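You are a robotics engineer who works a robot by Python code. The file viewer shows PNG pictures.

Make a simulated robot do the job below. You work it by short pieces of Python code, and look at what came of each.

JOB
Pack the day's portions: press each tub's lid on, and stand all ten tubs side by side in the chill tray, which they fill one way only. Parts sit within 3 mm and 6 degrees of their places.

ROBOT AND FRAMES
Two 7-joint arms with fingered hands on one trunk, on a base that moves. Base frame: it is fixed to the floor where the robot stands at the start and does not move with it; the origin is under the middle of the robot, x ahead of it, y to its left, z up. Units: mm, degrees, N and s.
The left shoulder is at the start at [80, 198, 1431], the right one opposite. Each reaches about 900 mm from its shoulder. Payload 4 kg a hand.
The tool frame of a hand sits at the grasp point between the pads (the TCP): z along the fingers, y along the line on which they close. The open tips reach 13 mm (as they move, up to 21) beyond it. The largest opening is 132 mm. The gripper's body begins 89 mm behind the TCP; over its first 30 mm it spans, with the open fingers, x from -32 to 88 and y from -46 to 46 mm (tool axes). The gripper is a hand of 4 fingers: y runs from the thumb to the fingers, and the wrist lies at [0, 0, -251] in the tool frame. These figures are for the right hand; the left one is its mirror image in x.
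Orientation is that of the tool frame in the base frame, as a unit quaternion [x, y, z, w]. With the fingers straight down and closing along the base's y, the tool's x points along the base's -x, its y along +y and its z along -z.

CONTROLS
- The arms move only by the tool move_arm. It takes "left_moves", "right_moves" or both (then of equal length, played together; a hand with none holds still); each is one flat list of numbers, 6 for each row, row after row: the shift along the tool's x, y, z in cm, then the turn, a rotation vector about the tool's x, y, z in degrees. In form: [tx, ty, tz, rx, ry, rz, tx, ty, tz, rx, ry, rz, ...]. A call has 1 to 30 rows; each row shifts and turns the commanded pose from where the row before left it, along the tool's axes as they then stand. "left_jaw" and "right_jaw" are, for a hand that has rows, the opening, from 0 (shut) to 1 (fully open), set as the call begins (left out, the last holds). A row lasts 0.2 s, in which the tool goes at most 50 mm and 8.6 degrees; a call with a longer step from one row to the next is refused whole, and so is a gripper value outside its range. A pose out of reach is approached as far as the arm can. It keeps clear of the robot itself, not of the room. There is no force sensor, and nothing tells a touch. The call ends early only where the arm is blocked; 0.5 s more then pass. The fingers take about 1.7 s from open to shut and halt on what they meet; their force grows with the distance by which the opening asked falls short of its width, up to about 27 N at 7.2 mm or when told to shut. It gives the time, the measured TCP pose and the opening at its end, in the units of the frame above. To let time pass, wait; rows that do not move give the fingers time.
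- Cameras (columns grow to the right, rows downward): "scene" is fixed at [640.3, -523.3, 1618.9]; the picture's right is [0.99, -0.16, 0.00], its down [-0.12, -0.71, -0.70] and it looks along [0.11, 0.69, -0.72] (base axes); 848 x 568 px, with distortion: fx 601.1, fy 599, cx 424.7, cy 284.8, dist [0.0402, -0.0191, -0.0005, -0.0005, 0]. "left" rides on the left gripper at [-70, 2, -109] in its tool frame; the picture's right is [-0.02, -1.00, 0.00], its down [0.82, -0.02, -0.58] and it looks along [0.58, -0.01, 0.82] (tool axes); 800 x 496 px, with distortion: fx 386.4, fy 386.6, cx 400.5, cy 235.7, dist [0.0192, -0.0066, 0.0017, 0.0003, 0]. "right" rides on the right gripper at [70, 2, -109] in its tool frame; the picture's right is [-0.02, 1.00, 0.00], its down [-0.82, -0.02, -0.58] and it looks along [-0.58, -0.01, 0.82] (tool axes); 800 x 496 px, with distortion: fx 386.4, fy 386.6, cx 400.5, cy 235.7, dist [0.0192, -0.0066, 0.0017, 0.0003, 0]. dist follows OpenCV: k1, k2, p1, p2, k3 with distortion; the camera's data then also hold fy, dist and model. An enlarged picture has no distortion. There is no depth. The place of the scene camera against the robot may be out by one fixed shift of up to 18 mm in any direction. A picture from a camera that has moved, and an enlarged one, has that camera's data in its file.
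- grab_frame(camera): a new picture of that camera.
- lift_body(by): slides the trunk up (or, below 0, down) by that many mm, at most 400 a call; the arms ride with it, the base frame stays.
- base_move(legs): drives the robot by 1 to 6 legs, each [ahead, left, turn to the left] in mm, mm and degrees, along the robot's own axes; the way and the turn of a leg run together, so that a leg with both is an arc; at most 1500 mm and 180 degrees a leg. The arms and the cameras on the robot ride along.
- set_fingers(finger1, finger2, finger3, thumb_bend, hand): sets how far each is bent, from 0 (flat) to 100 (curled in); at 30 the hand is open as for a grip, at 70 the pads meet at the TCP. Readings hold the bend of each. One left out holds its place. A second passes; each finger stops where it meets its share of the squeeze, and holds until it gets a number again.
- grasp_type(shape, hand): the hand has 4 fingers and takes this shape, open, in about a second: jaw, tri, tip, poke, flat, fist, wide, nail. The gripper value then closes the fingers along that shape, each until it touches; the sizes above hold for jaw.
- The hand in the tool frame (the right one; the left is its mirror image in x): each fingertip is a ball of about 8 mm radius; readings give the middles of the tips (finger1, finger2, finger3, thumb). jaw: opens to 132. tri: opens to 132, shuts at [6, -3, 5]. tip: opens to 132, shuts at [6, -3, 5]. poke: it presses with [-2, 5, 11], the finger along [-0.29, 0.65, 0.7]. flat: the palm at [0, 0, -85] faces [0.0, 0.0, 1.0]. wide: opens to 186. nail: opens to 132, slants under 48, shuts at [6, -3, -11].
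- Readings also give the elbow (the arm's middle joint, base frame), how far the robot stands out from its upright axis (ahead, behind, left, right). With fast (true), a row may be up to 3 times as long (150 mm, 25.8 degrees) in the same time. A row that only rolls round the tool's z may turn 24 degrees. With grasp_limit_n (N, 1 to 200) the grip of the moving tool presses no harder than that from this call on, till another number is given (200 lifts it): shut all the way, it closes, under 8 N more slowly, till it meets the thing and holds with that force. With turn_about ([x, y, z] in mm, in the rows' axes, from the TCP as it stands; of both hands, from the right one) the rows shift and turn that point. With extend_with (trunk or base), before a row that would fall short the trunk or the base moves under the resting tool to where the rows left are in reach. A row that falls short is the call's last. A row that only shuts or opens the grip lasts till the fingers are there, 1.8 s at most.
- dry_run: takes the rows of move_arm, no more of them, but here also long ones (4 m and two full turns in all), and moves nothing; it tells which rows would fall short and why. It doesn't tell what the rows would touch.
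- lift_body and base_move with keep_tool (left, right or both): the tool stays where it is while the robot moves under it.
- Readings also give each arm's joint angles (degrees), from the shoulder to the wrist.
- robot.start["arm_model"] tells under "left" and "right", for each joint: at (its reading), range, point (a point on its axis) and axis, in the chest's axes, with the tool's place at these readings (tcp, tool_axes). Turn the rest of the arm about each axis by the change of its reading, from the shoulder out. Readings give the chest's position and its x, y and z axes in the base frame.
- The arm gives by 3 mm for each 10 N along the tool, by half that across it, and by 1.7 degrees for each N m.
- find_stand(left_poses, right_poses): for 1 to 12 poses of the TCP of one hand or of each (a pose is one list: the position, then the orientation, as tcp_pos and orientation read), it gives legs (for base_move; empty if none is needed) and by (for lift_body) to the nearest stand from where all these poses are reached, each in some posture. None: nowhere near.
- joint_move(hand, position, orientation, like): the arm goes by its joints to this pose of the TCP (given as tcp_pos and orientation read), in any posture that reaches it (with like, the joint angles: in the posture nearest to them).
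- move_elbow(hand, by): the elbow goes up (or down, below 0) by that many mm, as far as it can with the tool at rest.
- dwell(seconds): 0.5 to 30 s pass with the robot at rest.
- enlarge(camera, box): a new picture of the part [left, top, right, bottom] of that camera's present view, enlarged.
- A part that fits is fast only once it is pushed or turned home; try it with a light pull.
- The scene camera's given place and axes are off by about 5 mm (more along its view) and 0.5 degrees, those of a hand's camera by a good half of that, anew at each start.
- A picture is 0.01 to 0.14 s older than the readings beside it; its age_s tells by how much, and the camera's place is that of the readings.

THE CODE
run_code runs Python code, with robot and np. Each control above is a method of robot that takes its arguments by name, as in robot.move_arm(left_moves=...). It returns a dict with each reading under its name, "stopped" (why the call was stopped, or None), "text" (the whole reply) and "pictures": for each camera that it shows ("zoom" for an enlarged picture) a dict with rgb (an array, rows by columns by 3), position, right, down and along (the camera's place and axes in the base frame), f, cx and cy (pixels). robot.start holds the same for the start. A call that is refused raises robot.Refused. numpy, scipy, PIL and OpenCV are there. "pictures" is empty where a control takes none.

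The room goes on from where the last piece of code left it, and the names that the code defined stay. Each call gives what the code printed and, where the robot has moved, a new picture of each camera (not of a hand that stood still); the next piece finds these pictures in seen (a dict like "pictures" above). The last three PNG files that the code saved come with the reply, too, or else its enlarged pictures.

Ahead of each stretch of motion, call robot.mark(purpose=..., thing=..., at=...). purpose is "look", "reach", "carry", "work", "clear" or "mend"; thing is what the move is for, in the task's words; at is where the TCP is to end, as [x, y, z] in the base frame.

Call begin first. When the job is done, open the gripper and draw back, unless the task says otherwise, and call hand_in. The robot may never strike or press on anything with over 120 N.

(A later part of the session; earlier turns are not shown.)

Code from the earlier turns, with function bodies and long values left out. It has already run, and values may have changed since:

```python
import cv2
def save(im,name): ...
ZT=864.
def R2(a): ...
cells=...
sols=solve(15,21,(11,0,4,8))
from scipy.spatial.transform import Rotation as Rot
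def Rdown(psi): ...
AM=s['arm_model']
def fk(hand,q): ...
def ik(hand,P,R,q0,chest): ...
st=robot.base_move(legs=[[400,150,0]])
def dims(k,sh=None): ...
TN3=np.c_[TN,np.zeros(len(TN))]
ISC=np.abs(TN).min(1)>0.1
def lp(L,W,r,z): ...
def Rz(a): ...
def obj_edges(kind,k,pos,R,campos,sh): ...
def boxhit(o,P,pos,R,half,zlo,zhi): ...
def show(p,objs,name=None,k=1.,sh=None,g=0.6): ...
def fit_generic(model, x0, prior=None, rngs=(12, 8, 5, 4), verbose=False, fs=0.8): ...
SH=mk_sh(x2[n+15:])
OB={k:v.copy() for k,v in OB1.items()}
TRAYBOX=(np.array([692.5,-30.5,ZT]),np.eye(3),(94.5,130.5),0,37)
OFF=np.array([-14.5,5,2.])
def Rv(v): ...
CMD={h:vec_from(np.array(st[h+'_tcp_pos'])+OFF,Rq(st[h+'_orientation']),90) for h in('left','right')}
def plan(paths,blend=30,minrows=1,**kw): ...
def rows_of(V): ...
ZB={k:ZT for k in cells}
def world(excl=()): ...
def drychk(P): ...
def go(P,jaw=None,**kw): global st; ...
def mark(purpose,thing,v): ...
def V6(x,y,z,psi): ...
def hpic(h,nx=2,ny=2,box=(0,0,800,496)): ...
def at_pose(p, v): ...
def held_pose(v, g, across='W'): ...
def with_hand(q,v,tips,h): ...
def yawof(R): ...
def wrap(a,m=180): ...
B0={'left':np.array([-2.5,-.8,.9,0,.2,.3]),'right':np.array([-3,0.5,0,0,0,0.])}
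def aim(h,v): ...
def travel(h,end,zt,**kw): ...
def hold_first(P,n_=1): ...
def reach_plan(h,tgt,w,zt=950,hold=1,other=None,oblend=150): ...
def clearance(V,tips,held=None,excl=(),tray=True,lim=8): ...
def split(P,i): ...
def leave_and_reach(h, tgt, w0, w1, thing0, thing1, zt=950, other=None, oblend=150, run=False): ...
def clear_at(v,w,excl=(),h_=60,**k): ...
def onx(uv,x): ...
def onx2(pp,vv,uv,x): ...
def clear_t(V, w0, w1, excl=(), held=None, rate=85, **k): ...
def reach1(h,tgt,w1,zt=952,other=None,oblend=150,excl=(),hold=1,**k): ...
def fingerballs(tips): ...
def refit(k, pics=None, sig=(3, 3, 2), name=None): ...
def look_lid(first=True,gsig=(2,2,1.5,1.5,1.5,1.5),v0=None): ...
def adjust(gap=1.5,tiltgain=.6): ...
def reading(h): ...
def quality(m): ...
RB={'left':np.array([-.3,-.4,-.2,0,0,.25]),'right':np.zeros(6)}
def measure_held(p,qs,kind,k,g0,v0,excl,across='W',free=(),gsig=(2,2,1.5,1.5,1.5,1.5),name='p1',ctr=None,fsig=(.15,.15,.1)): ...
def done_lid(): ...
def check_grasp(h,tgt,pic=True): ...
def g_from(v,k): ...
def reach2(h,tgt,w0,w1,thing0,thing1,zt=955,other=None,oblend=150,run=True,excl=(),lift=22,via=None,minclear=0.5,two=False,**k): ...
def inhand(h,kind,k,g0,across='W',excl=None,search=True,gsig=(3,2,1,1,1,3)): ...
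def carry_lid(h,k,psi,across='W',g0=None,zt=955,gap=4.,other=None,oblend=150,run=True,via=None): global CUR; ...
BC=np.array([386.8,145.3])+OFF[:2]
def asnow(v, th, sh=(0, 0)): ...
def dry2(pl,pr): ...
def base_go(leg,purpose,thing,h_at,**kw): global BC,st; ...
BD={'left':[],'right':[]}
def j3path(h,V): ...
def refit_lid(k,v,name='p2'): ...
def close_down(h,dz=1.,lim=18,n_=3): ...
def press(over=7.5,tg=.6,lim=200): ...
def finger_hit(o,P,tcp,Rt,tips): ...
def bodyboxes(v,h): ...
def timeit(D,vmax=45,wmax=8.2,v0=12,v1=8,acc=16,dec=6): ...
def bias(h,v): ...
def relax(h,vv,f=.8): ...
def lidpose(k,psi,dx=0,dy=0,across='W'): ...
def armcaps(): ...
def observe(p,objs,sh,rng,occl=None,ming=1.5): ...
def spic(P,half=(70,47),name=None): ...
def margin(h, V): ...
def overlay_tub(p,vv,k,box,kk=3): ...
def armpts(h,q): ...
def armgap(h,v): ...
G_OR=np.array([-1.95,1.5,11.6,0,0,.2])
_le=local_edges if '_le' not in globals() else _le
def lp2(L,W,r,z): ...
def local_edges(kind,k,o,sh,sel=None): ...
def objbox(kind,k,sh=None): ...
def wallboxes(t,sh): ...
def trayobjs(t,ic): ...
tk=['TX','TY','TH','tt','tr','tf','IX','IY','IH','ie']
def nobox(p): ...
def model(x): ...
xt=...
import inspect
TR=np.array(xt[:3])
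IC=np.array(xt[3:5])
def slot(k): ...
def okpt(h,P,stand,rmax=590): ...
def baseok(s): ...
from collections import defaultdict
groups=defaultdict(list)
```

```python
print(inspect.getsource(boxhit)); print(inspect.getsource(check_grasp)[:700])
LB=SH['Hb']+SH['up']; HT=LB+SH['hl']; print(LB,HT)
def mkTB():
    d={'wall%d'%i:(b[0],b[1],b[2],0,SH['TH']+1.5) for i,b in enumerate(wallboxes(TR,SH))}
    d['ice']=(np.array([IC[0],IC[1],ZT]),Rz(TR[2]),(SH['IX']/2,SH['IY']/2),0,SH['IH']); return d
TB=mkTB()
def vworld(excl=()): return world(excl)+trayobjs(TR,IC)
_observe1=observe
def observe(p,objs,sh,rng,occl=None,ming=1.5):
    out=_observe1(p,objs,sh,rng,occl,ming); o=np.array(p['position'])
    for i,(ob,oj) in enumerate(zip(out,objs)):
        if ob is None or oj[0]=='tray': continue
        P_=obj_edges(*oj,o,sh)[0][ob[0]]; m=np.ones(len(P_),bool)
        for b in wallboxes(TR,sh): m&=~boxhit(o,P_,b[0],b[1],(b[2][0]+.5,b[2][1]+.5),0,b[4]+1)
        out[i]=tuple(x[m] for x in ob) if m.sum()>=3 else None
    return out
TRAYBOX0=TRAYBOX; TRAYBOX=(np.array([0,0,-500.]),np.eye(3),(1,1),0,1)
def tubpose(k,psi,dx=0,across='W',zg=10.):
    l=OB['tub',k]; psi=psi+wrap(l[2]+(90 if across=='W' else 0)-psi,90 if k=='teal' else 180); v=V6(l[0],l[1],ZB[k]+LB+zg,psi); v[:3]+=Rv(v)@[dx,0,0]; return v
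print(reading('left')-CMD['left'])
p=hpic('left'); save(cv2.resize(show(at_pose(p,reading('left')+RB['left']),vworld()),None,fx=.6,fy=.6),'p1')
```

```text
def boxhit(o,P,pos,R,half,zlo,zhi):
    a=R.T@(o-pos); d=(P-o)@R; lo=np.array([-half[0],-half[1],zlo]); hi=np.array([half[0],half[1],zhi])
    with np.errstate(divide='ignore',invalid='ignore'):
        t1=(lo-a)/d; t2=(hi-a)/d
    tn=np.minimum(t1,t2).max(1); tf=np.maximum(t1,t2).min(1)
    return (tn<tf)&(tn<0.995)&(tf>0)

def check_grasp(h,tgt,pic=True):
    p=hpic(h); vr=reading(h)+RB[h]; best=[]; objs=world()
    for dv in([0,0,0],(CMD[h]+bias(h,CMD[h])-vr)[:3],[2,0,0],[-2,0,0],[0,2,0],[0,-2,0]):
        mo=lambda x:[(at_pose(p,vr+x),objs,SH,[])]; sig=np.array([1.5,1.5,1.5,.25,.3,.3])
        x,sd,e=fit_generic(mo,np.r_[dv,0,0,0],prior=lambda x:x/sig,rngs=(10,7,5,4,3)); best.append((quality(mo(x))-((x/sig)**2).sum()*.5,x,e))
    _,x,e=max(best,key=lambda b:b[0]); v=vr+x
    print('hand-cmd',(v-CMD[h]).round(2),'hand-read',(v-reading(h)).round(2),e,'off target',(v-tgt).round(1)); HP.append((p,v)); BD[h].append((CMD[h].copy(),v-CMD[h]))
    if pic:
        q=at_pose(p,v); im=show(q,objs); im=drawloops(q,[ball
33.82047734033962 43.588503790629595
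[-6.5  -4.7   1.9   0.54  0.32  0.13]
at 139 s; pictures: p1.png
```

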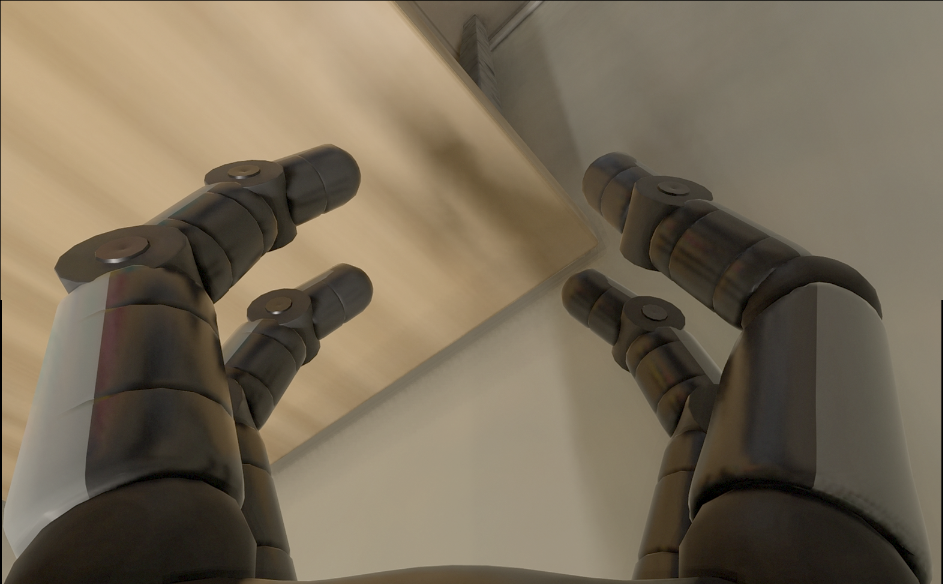

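```python
CMD['left']=CMD['left']+np.array([-6.9,-4.7,1.8,.55,.25,.15]); B0['left']=np.zeros(6); BD['left']=[]
tgt=tubpose('pink',0); print(tgt)
end=aim('left',tgt); ov=end.copy(); ov[2]=957
via=V6(700,450,957,-22)
P=plan({'left':[via,ov,end]},blend={'left':[(120,120),(60,27)]},v0=10,v1=5); P1=P
print(len(P['left']),drychk(P),margin('left',P['left']),clear_t(P['left'],58,70,tray=TB)); print(j3path('left',P['left']))
STAND=np.array([330,180,-23.]); th=STAND[2]-18.9; sh=STAND[:2]-BC
def A_(x,y,z,psi): return asnow(V6(x,y,z,psi),th,sh)
print('base ok',baseok(STAND))
for h,nm,ps in [('right','orange',[(809,-204,980,87),(644,-31,925,90)]),('left','pink',[(692,-133,925,-90)]),('left','red',[(978,97,908,-70),(632,41,925,-180)]),('left','purple',[(984,410,908,-120),(626,-82,925,-180)]),('left','green',[(886,272,908,-178),(722,65,925,-90)]),('left','yellow',[(992,273,908,-37),(752,-13,925,0)]),
   ('right','blue',[(633,183,908,94),(692,11,935,90)]),('right','gray',[(733,144,908,98),(668,-79,935,180)]),('right','white',[(797,208,908,85),(704,-37,935,180)]),('right','teal',[(846,-16,908,109),(710,-85,935,90)])]:
    s=1 if h=='left' else -1; o=[]
    for x,y,z,psi in ps:
        a=R2(-STAND[2])@(np.array([x,y])-STAND[:2])-[78,s*198]; az=np.degrees(np.arctan2(a[1],a[0])); o.append((int(np.linalg.norm(a)),int(az*s),int(psi-az-STAND[2])))
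    print(h,nm,o)
```

```text
[633.74 301.48 907.82   0.26   0.     0.  ]
13 every row is in reach {'rear': -107, 'j7': (-33, 55), 'short': 0.0, 'j6': -139} {}
[(-16, 155, -33, 0), (-23, 171, -17, 0), (-28, 201, 10, 0), (-38, 233, 36, 0), (-37, 261, 53, 0), (-31, 267, 55, 0), (-29, 266, 54, 0), (-29, 266, 54, 0)]
base ok True
right orange [(513, -3, 106), (319, -23, 89)]
left pink [(511, -42, -24)]
left red [(551, -2, -44), (328, -39, -117)]
left purple [(510, 31, -128), (439, -47, -109)]
left green [(411, 14, -169), (360, -24, -42)]
left yellow [(516, 16, -30), (439, -28, 51)]
right blue [(376, -57, 59), (370, -29, 83)]
right gray [(445, -46, 74), (346, -15, 187)]
right white [(530, -49, 58), (379, -22, 180)]
right teal [(521, -24, 107), (389, -15, 97)]
at 139 s; pictures: scene
```

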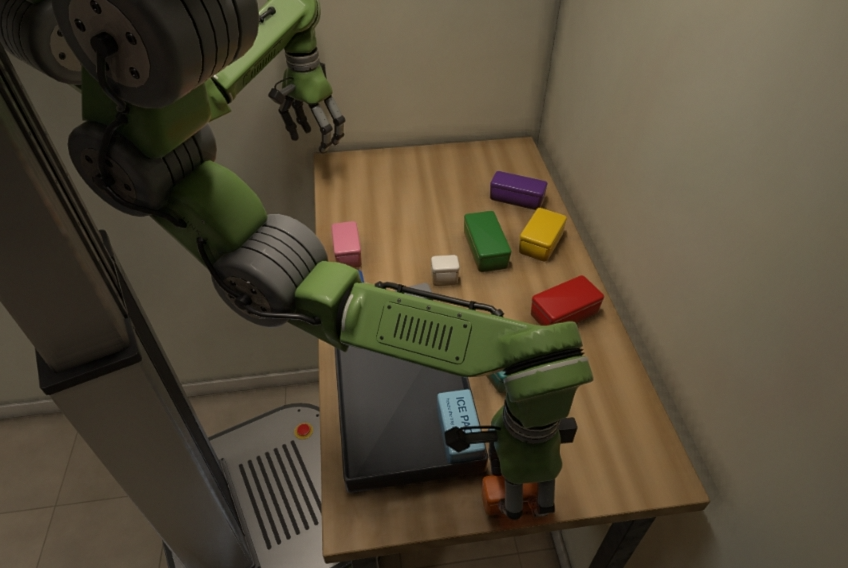

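```python
via=V6(712,405,957,-16)
P=plan({'left':[via,ov,end]},blend={'left':[(150,70),(50,27)]},v0=10,v1=5)
mg=margin('left',P['left']); dr=drychk(P); cl=clear_t(P['left'],58,70,tray=TB); print(len(P['left']),dr,mg,cl,j3path('left',P['left']))
if 'every row' in dr and mg['rear']>-100 and not cl:
    mark('reach','pink tub',end); go(P,jaw={'left':70/132}); v=check_grasp('left',tgt)
```

```text
13 every row is in reach {'rear': -101, 'j7': (-33, 55), 'short': 0.0, 'j6': -139} {} [(-16, 155, -33, 0), (-26, 171, -17, 0), (-30, 203, 11, 0), (-31, 234, 38, 0), (-36, 261, 54, 0), (-31, 267, 55, 0), (-29, 266, 54, 0), (-29, 266, 54, 0)]
at 139 s; pictures: scene
```

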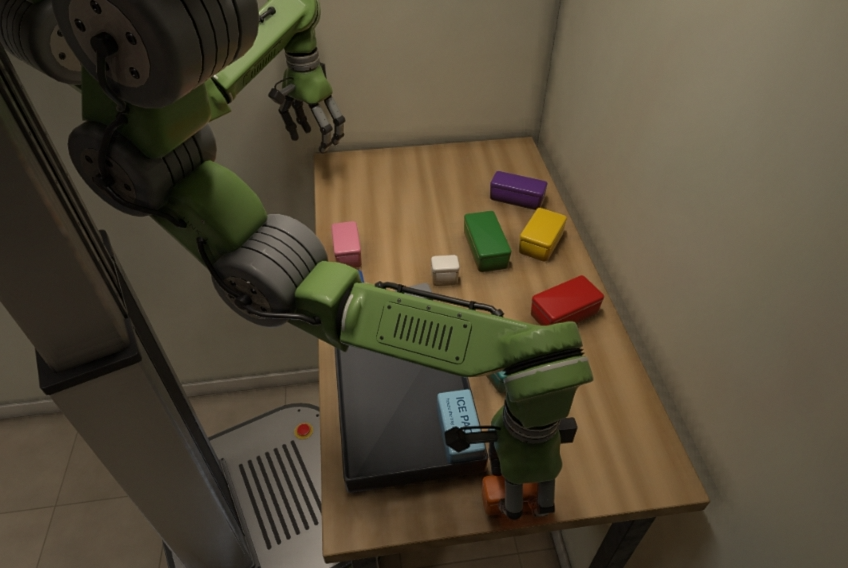

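```python
mark('reach','pink tub',end); go(P,jaw={'left':70/132}); v=check_grasp('left',tgt)
```

```text
left 12 rows t 141.4 cmd [633.7 301.5 907.8   0.3] meas-cmd [-0.34  1.02 -1.62 -0.09  0.16  0.16] w 69.8
["left joints allow a turn about the tool's z of: [230.0, -120.0]"]
hand-cmd [ 1.31  1.73 -1.75 -0.56  0.24  0.35] hand-read [ 1.66  0.71 -0.13 -0.47  0.08  0.19] (43, 0.37, 1.0) off target [ 1.3  1.7 -1.8 -0.6  0.2  0.3]
at 141 s; pictures: scene, left, p3.png
```

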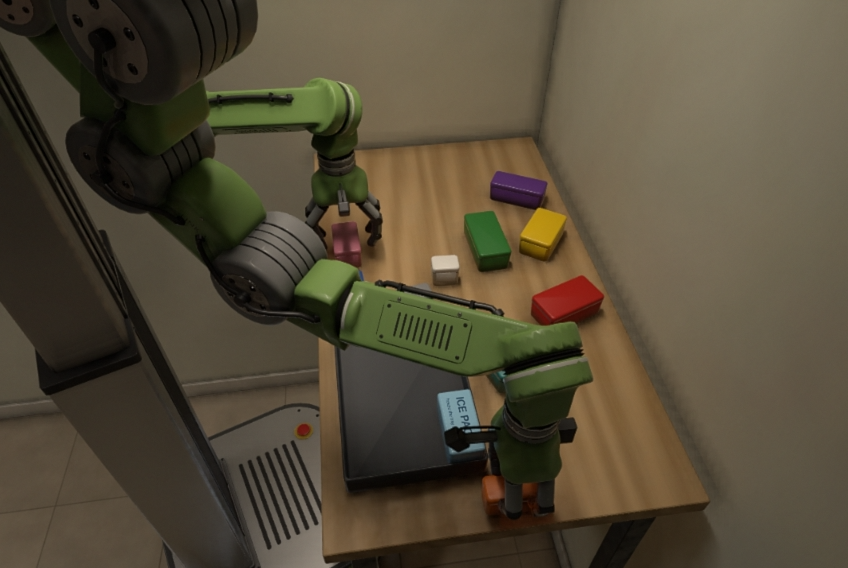

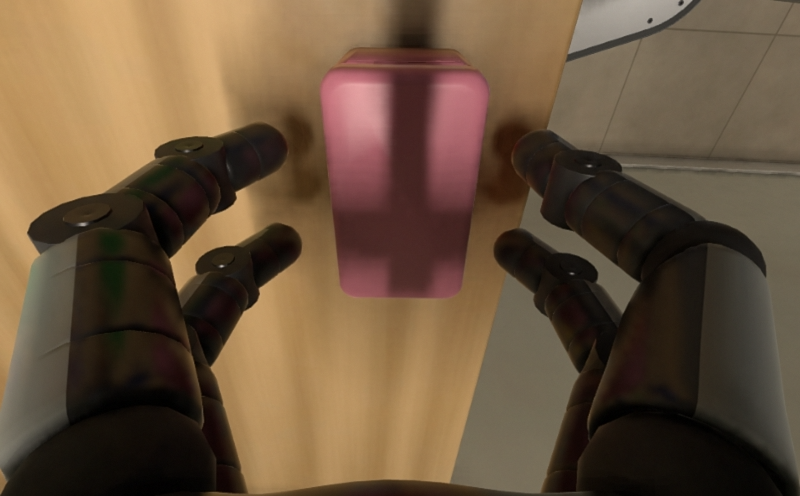

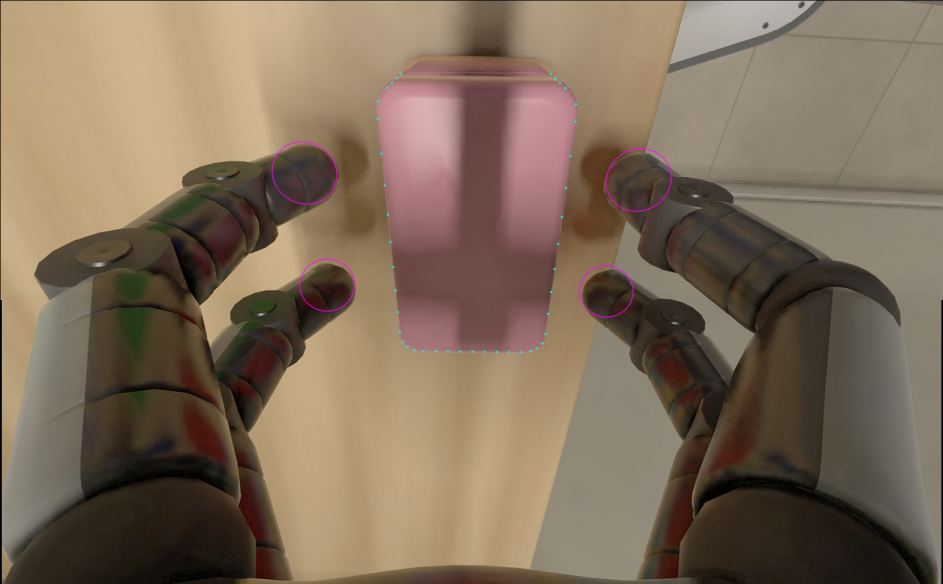

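```python
def close_on(h,d=(0,0,0),lim=18,n_=3):
    c=CMD[h].copy(); t=c+[*d,0,0,0]
    go({h:np.array([c,t]+[t]*n_)},jaw={h:0},grasp_limit_n=lim); print(st[h+'_fingertips'])
def g_tub(v,k):
    l=OB['tub',k]; return np.r_[Rv(v).T@(np.array([l[0],l[1],ZB[k]])-v[:3]),0,0,0]
close_on('left',(-1.0,0,1.3))
G={}; g=g_tub(v+[-1,0,1.3,0,0,0],'pink'); g[1]=0; G['pink']=g; G['orange']=np.array(G_OR)+[0,0,LB,0,0,0]; print(G)
if 40<st['left_gripper_width']<48:
    eL=CMD['left'].copy(); eL[2]=972; eR=CMD['right'].copy(); eR[2]=978
    P=plan({'left':[eL],'right':[eR]},v0=6,v1=8); print(drychk(P))
    mark('carry','orange tub and pink tub',eR); go(P)
    G['pink']=inhand('left','closed','pink',G['pink'],gsig=(2,1.5,1.2,1.5,1.5,2)); G['orange']=inhand('right','closed','orange',G['orange'],gsig=(2,1.5,1.2,1.5,1.5,2))
```

```text
left 4 rows t 142.7 cmd [632.7 301.5 909.1   0.3] meas-cmd [-0.74  0.62 -0.92 -0.09  0.08  0.08] w 40.8
["left joints allow a turn about the tool's z of: [230.0, -120.0]"]
[[-17.9, 29.5, 6.4], [18.3, 29.6, 5.6], [18.2, -30.2, 5.9], [-18.0, -29.2, 6.5]]
{'pink': array([-1.91,  0.  , 43.36,  0.  ,  0.  ,  0.  ]), 'orange': array([-1.95,  1.5 , 45.42,  0.  ,  0.  ,  0.2 ])}
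every row is in reach
left 5 rows t 144.9 cmd [632.7 301.5 972.    0.3] meas-cmd [ 2.36  2.42 -1.8  -0.09  0.16  0.16] w 41.4
right 5 rows t 144.9 cmd [ 809.9 -204.6  978.    87.3] meas-cmd [-4.12  1.53 -0.5   0.14 -0.05 -0.07] w 30.6
["left joints allow a turn about the tool's z of: [260.0, -110.0]", "right joints allow a turn about the tool's z of: [250.0, -120.0]"]
in hand [-2.07 -0.23 42.85 -0.14 -0.17 -0.79] (38, 0.3, 1.0)
in hand [-0.93  1.45 44.6   0.21 -0.19  0.15] (37, 0.3, 0.97)
at 145 s; pictures: scene, right, left, p3.png
```

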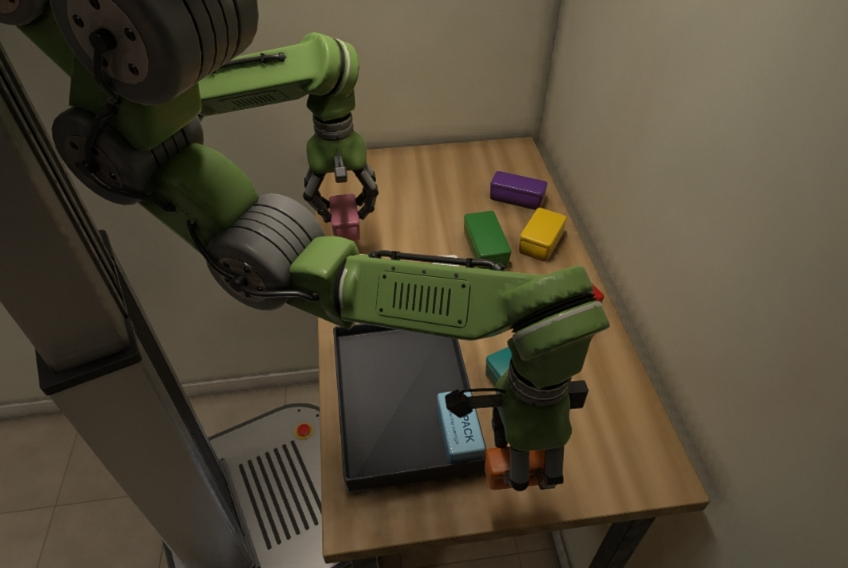

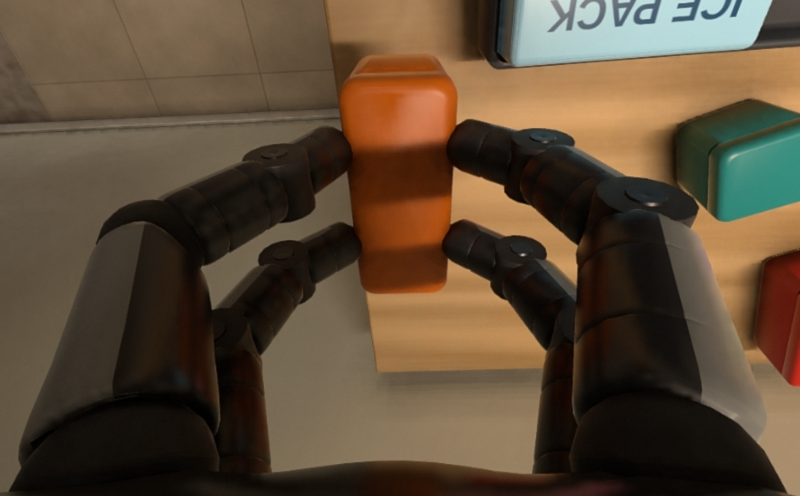

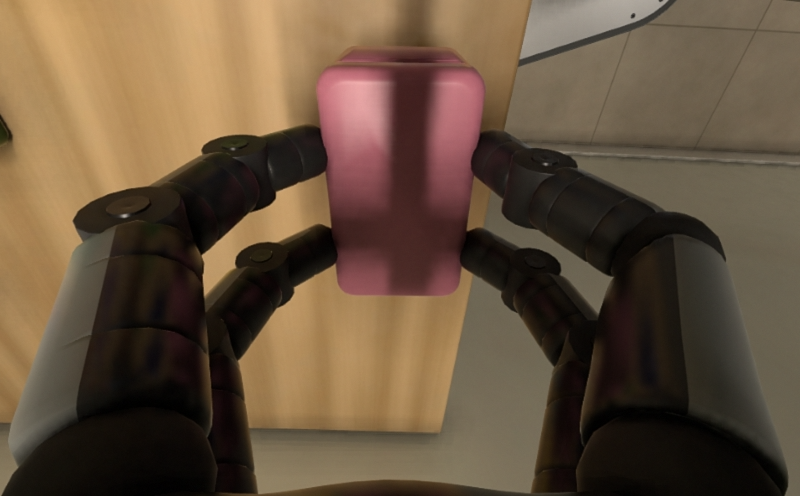

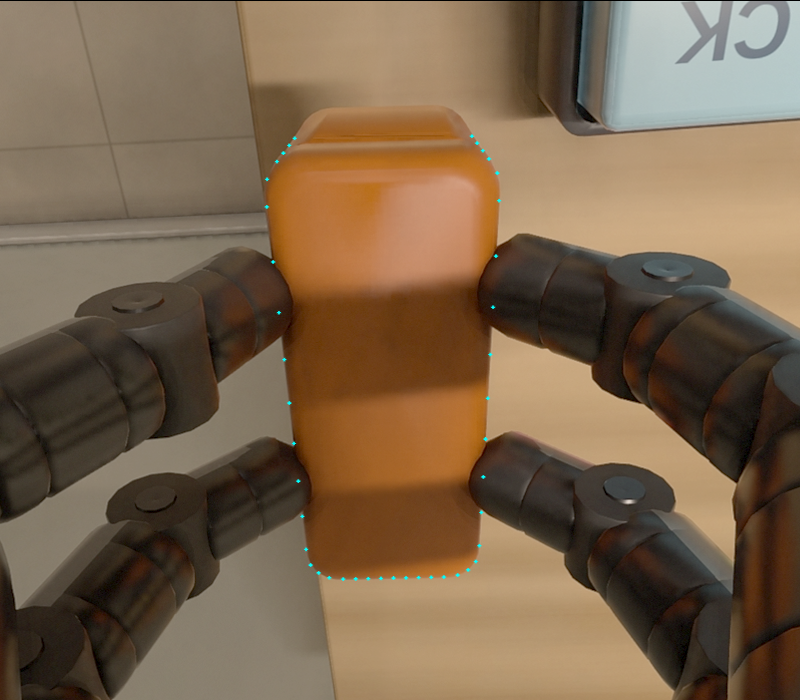

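```python
STAND=np.array([330,205,-23.]); old=np.array(st['robot x, y, heading']); th=STAND[2]-old[2]; sh=STAND[:2]-BC
sc=np.sinc(np.radians(th)/2/np.pi); leg=[*(R2(-(old[2]+th/2))@sh/sc),th]; print(np.round(leg,1))
rR=reading('right'); rL=reading('left'); cR=CMD['right'].copy()
at=CMD['left'].copy(); at[:2]=BC+sh+R2(th)@(at[:2]-BC); print(at); mark('carry','pink tub and orange tub',at)
st=robot.base_move(legs=[[float(x) for x in leg]],keep_tool='right'); new=np.array(st['robot x, y, heading']); dth=new[2]-old[2]
print(st['text'])
h='left'; CMD[h][:2]=new[:2]+OFF[:2]+R2(dth)@(CMD[h][:2]-old[:2]-OFF[:2]); CMD[h][3]+=dth; CMD[h][4:]=R2(dth)@CMD[h][4:]
BC=new[:2]+OFF[:2]
for h in CMD: print(h,CMD[h].round(1),(reading(h)-CMD[h]).round(2))
```

```text
[-46.2  52.4 -41.9]
[622.8  142.85 972.     0.26   0.     0.  ]
time_s: 152.7
left_tcp_pos: [641.4, 142.8, 969.4]
left_orientation: [0.908, 0.419, 0.001, 0.0]
left_gripper_width: 41.4
left_shape: jaw
left_bend: [58.0, 58.0, 58.0, 57.0]
left_fingertips: [[-17.3, 27.9, 5.4], [18.0, 28.8, 5.3], [17.7, -29.0, 5.4], [-18.8, -28.5, 5.6]]
left_joint angles: [-33.0, -55.2, 74.8, 84.2, 47.1, -130.4, 61.3]
left_elbow: [461.3, 391.5, 1183.1]
right_tcp_pos: [830.5, -199.4, 975.0]
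right_orientation: [0.014, 1.0, -0.001, 0.002]
right_gripper_width: 30.6
right_shape: jaw
right_bend: [61.0, 61.0, 62.0, 61.0]
right_fingertips: [[17.6, 23.2, 4.6], [-18.3, 21.7, 4.7], [-17.1, -21.4, 4.7], [17.8, -22.3, 4.3]]
right_joint angles: [-0.7, 13.7, 52.2, 31.2, 40.4, -119.3, -68.9]
right_elbow: [539.1, -88.1, 1225.9]
trunk travel left (down, up): [-835.0, 5.0]
robot x, y, heading: [343.5, 201.4, -21.5]
stands out: [658.0, 275.0, 353.0, 275.0]
chest position: [346.8, 196.9, 1424.6]
chest axes: [[0.9304, -0.3666, -0.0024], [0.3666, 0.9304, -0.0001], [0.0022, -0.0008, 1.0]]
left [623.3 151.9 972.  -40.1   0.    0. ] [ 3.57 -4.13 -0.6  -0.31  0.05 -0.1 ]
right [ 809.9 -204.6  978.    87.3   -0.1   -0.3] [ 6.08 10.23 -1.    1.05 -0.05  0.04]
at 153 s; pictures: scene, right, left
```

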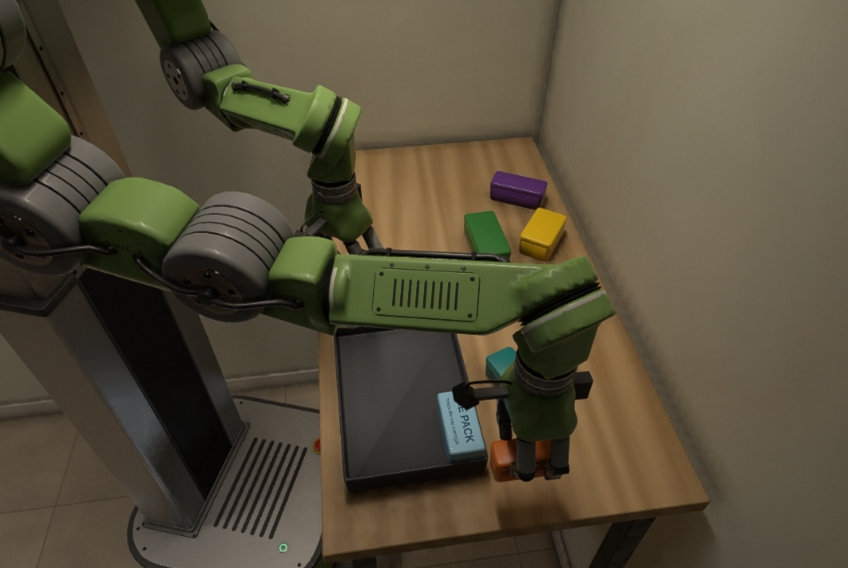

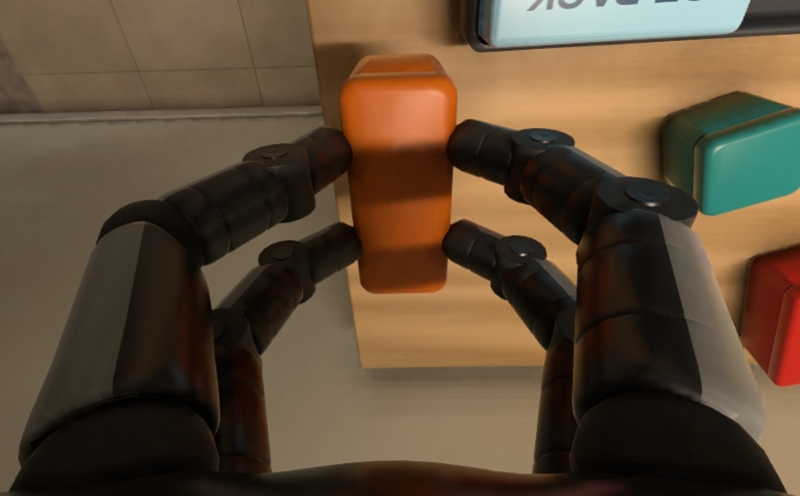

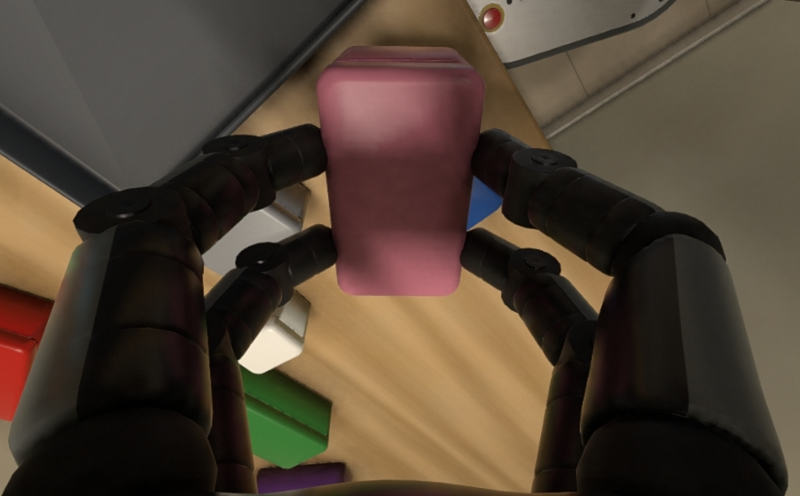

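```python
HELD={'left':'pink','right':'orange'}; ACR={k:'W' for k in cells}
def EX(): return [('tub',k) for k in HELD.values() if k]
_le0=_le
def _le(kind,k,o,sh,sel=None):
    P,T,w=_le0(kind,k,o,sh)
    if kind=='closed':
        n=len(TN3); C=P[n:2*n]; d=o-C; d/=np.linalg.norm(d,axis=1)[:,None]; f=(d*TN3).sum(1); w=w.copy(); w[n:2*n]=np.where(f>.1,.3,0)*np.where(ISC,.6,1)
    return P,T,w
def meas2(h,p,qs=(),free=(),fsig=(.4,.4,.3),gsig=(1.5,1,1,1,1,1),vsig=(1.5,1.5,1.5,.3,.3,.3),starts=None,name='p1',pic=True,sdist=1.5):
    k=HELD.get(h); stat=vworld(EX()); vr=reading(h)+RB[h]; g0=G[k] if k else np.zeros(6); o2='left' if h=='right' else 'right'
    fi=[i for i,o in enumerate(stat) if o[1] in free]
    oc=[]
    if HELD.get(o2): k2=HELD[o2]; oc=[('closed',k2,*held_pose(reading(o2)+RB[o2],G[k2],ACR[k2]))]
    def model(x):
        vv=vr+x[:6]; so=list(stat)
        for j,i in enumerate(fi):
            d=x[12+3*j:15+3*j]; o=so[i]; so[i]=(o[0],o[1],o[2]+[d[0],d[1],0],Rz(d[2])@o[3])
        if k: so=so+[('closed',k,*held_pose(vv,g0+x[6:12],ACR[k]))]
        return [(at_pose(p,vv),so,SH,oc)]+[(with_hand(q,vv,p['tips'],h),so,SH,oc) for q in qs]
    sig=np.r_[vsig,gsig,list(fsig)*len(fi)]; best=[]; s=sdist
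    for dv in(starts if starts is not None else (np.zeros(3),(CMD[h]+bias(h,CMD[h])-vr)[:3],[s,0,0],[-s,0,0],[0,s,0],[0,-s,0],[0,0,1.2],[0,0,-1.2])):
        x0=np.zeros(len(sig)); x0[:3]=dv
        x,sd,e=fit_generic(model,x0,prior=lambda x:x/sig,rngs=(8,6,4,3,3))
        best.append((quality(model(x))-((x/sig)**2).sum()*.5,x,sd,e))
    best.sort(key=lambda b:-b[0]); _,x,sd,e=best[0]
    print('scores',[(round(b[0]),round(float(np.abs(b[1]-x)[:3].max()),1)) for b in best])
    m=model(x); vv=vr+x[:6]; g=g0+x[6:12]
    print(h,'hand-cmd',(vv-CMD[h]).round(2),'hand-read',(vv-reading(h)).round(2),'g',g.round(2),e,'sd',sd[:3].round(2))
    for j,i in enumerate(fi): print('   ',stat[i][1],x[12+3*j:15+3*j].round(2),sd[12+3*j:15+3*j].round(2))
    out=dict(vv=vv,g=g,m=m,p=p,qs=qs,free={stat[i][1]:x[12+3*j:15+3*j] for j,i in enumerate(fi)})
    if k: out['pos'],out['R']=held_pose(vv,g,ACR[k])
    if pic:
        a=show(m[0][0],m[0][1]); a=cv2.resize(a,None,fx=.8*1571/a.shape[1],fy=.8*1571/a.shape[1],interpolation=cv2.INTER_AREA); save(a,name)
        if qs: save(show(m[1][0],m[1][1],k=1.3),'p2')
    return out
pR=hpic('right'); pL=hpic('left'); stt=[[a,b,0] for a in(-4,0,4) for b in(-4,0,4)]
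mR=meas2('right',pR,vsig=(4,4,2,.6,.3,.3),starts=stt,name='p1'); mL=meas2('left',pL,vsig=(4,4,2,.6,.3,.3),starts=stt,name='p2')
```

```text
scores [(72, 0.0), (71, 1.0), (68, 1.2), (54, 3.8), (54, 2.3), (46, 2.1), (45, 4.3), (42, 3.8), (41, 4.5)]
right hand-cmd [ 5.97 11.27 -2.16  1.12 -0.05 -0.19] hand-read [-0.11  1.04 -1.16  0.07 -0.   -0.23] g [-1.06  1.41 44.8   0.22  0.05  0.25] (166, 0.21, 1.0) sd [0.17 0.34 0.56]
scores [(69, 0.0), (69, 0.0), (69, 0.0), (69, 0.0), (67, 0.9), (56, 3.8), (56, 3.9), (55, 3.9), (54, 2.4)]
left hand-cmd [ 5.92 -2.87 -2.94 -0.23  0.19  0.21] hand-read [ 2.35  1.26 -2.34  0.08  0.15  0.32] g [-2.37 -0.16 42.36 -0.24  0.72 -0.57] (154, 0.17, 0.99) sd [0.4  0.42 0.51]
at 153 s; pictures: p1.png, p2.png
```

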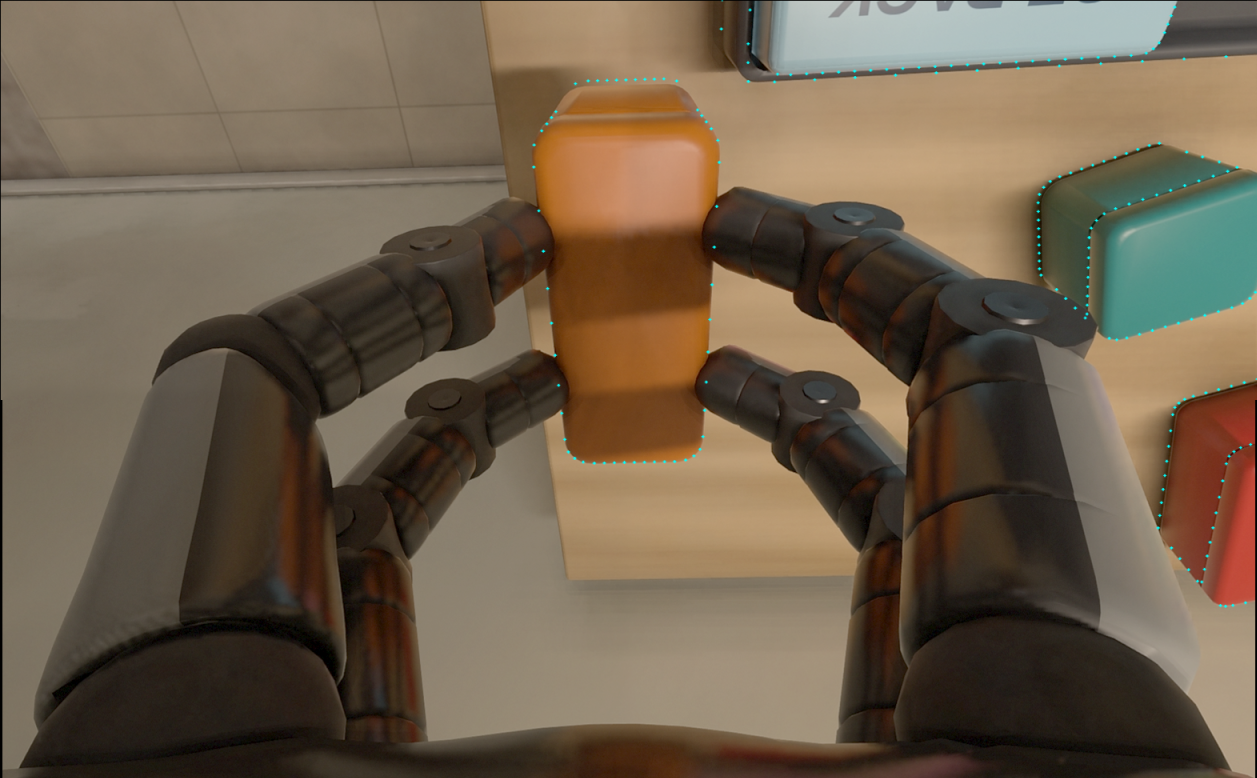

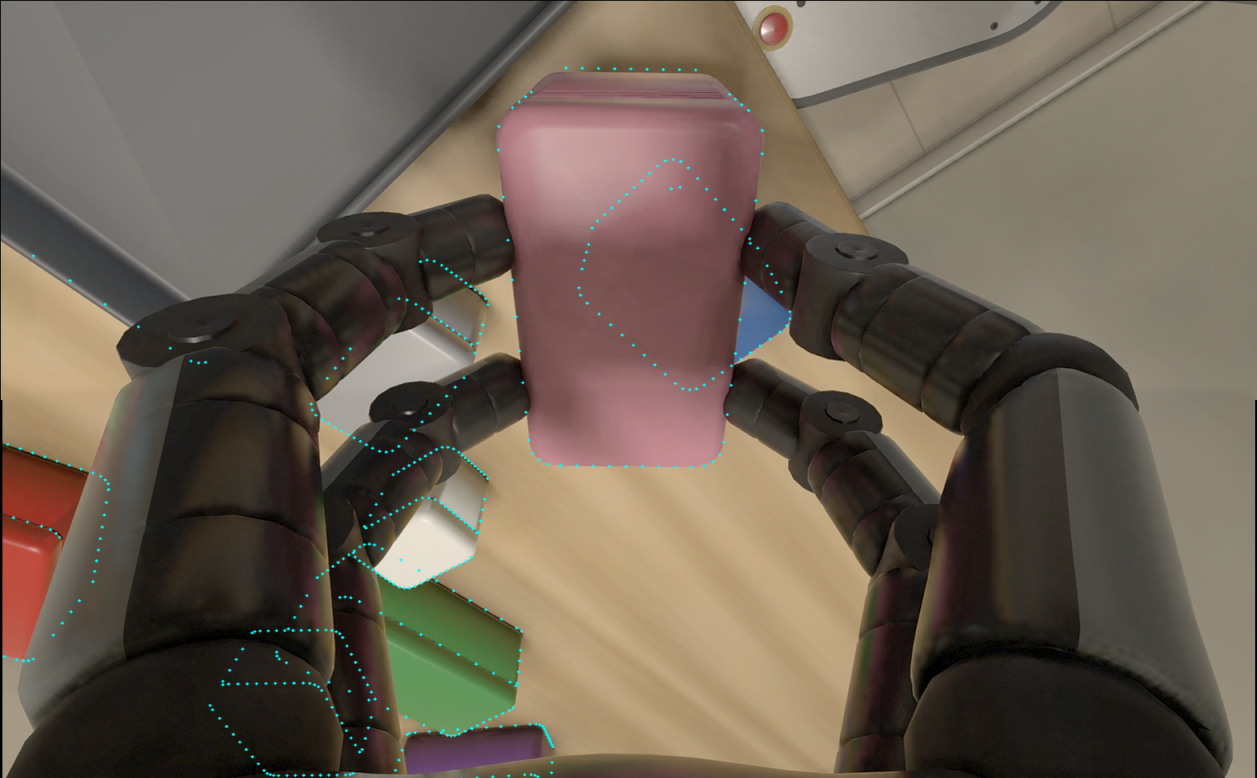

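```python
_le=_le0
CMD['right']=mR['vv']+[0,-.3,.5,0,0,.1]; B0['right']=np.zeros(6); BD['right']=[]
CMD['left']=mL['vv']+[-1.2,-.6,1.2,0,-.1,-.2]; B0['left']=np.zeros(6); BD['left']=[]
G['orange']=(G['orange']+mR['g'])/2; G['pink']=(G['pink']+mL['g'])/2
def tubpts(k,g,across='W'):
    L,W=dims(k); a,b=(L,W) if across=='W' else (W,L)
    P_=np.vstack([lp(a-3,b-3,6,0),lp(a-1.5,b-1.5,6,-15),lp(a,b,6,-LB)]); return P_@Rot.from_rotvec(np.radians(g[3:6])).as_matrix().T+g[:3]
def slotpose(k,psi,zb,off=(0,0)):
    s=slot(k); g=G[k]; psi=psi+wrap(s[2]+(90 if ACR[k]=='W' else 0)-psi,90 if k=='teal' else 180)+g[5]
    v=V6(s[0]+off[0],s[1]+off[1],ZT+zb,psi); v[:3]-=Rv(v)@g[:3]; return v
def carry_tub(h,psi,zb,off=(0,0),zt=978,via=None,other=None,oblend=150,run=True,minclear=1.5,bl2=None):
    k=HELD[h]; tg=slotpose(k,psi,zb,off); end=aim(h,tg); wps,bl=travel(h,end,zt)
    if wps[0][2]-CMD[h][2]<3: wps=wps[1:]; bl=bl[1:]
    if bl2: bl[-1]=bl2
    if via is not None: wps.insert(len(wps)-2,via); bl.insert(len(bl)-1,(120,120))
    paths={h:wps}; blends={h:bl}
    if other: paths.update(other); blends.update({o:oblend for o in other})
    P=plan(paths,blend=blends,v0=8,v1=5); b=np.linspace(bias(h,CMD[h]),bias(h,tg),len(P[h]))*[1,1,1,0,0,0]
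    dr=drychk(P); cl=clearance(P[h]+b,st[h+'_fingertips'],tubpts(k,G[k],ACR[k]),excl=EX(),tray=TB)
    print(len(P[h])-1,'rows;',dr,cl,margin(h,P[h]),'armgap',armgap(h,end))
    if not run or 'every row' not in dr or min(list(cl.values())+[9])<minclear: return False
    mark('carry',k+' tub',end); return go(P)
def errs(m,k):
    s=slot(k); d=s[:2]-m['pos'][:2]; dy=wrap(s[2]-yawof(m['R']),90 if k=='teal' else 180); z=m['R'][:,2]
    print(k,'to go',d.round(2),'yaw',round(dy,2),'bottom',round(m['pos'][2]-ZT,2),'tilt',np.degrees(z[:2]).round(2)); return d,dy
print(wrap(100,180),wrap(50,90))
carry_tub('right',90,22,(5,0),run=False)
```

```text
-80.0 -40.0
11 rows; every row is in reach {('h', 'wall1'): 7.7} {'rear': -100, 'j7': (-68, -49), 'short': 0.0, 'j6': -129} armgap (178, array([ 626.,  -31., 1181.]), array([ 627.,  147., 1187.]))
at 153 s; pictures: scene
```

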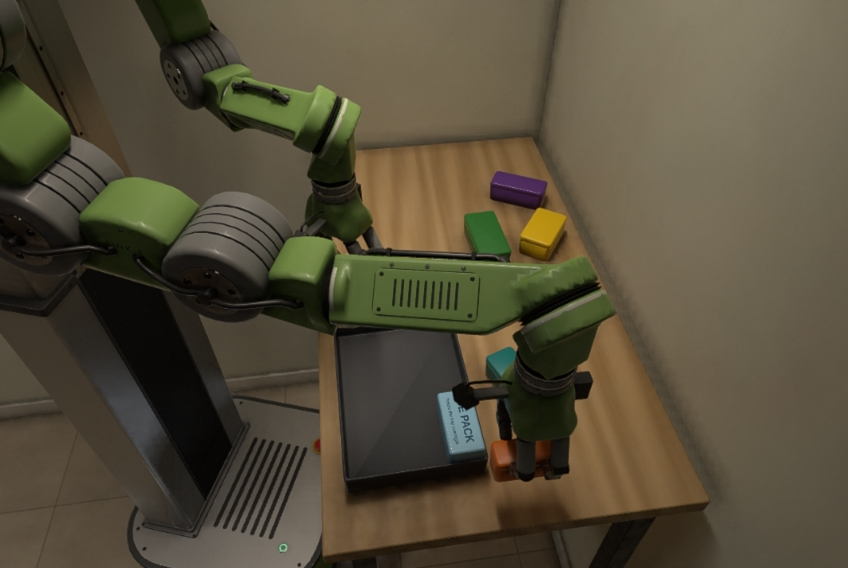

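```python
tg=slotpose('orange',90,22,(5,0)); wps,bl=travel('right',tg,978); P=plan({'right':wps[1:]},blend={'right':bl[1:]},v0=8,v1=5)
print(j3path('right',P['right']))
print(robot.dry_run(right_moves=rows_of(P['right']))['text'])
q,e=ik('right',Rz(21.5)@(tg[:3]-np.array(st['chest position'])-OFF),Rz(21.5)@Rv(tg),AM['right']['at'],np.zeros(3)); print(q.round(),fk('right',q)[2].round())
```

```text
[(118, -197, -68, 0), (81, -197, -64, 0), (20, -205, -57, 0), (-17, -220, -51, 0), (-31, -232, -49, 0), (-27, -231, -52, 0), (-27, -231, -52, 0)]
every row is in reach
right fingertips at the last pose, as now bent (base frame): [[643.0, -15.0, 925.0], [679.0, -16.0, 925.0], [679.0, -60.0, 925.0], [643.0, -60.0, 926.0]]
[ -18.  -29.   50.   84.   49. -133.  -45.] [[  78. -198.  100.]
 [  78. -198.    0.]
 [   0. -223. -146.]
 [  90. -194. -290.]
 [ 189. -163. -299.]
 [ 380. -102. -244.]
 [ 380. -102. -314.]]
at 153 s; pictures: scene
```

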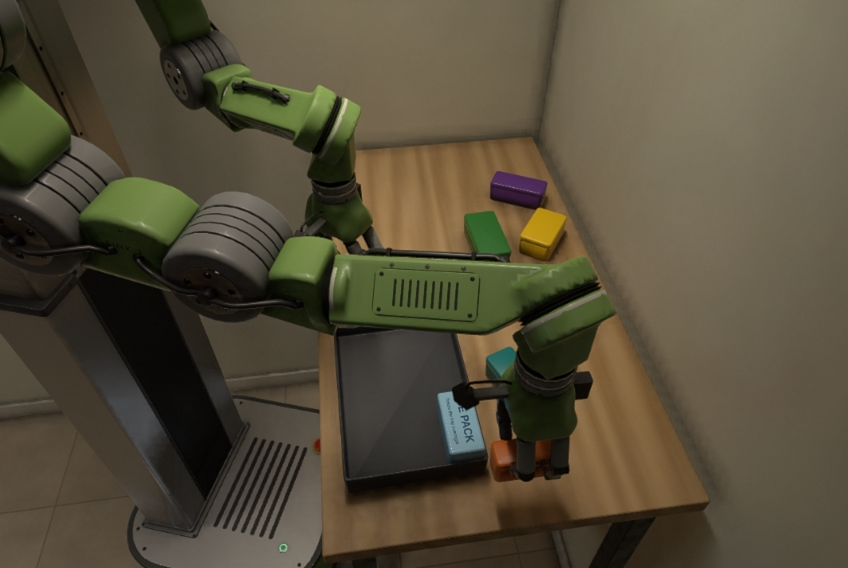

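```python
if carry_tub('right',90,22,(5,0)):
    p=hpic('right'); s=slot('orange'); q=spic([s[0]+20,s[1]-20,ZT+35],(80,60))
    m=meas2('right',p,[q],free=['tray','ice']); d,dy=errs(m,'orange')
```

```text
11 rows; every row is in reach {('h', 'wall1'): 7.7} {'rear': -100, 'j7': (-68, -49), 'short': 0.0, 'j6': -129} armgap (178, array([ 626.,  -31., 1181.]), array([ 627.,  147., 1187.]))
right 11 rows t 155.2 cmd [648.2 -32.  930.7  90.1] meas-cmd [-1.34 -1.33  2.   -0.17 -0.11  0.34] w 30.6
["right joints allow a turn about the tool's z of: [230.0, -130.0]"]
scores [(158, 0.0), (158, 0.2), (153, 1.3), (147, 1.4), (147, 1.4), (146, 1.4), (146, 1.4), (145, 1.4)]
right hand-cmd [ 0.51 -0.85 -0.92 -0.33 -0.07 -0.  ] hand-read [ 1.85  0.47 -2.92 -0.17  0.05 -0.35] g [-0.78  1.65 44.74  0.17  1.43  0.21] (323, 0.18, 0.94) sd [0.09 0.22 0.06]
    tray [0.01 0.39 0.02] [0.06 0.15 0.06]
    ice [0.09 0.05 0.07] [0.12 0.08 0.19]
orange to go [-5.31  0.69] yaw 0.35 bottom 21.04 tilt [1.43 0.22]
at 155 s; pictures: scene, right, p1.png, p2.png
```

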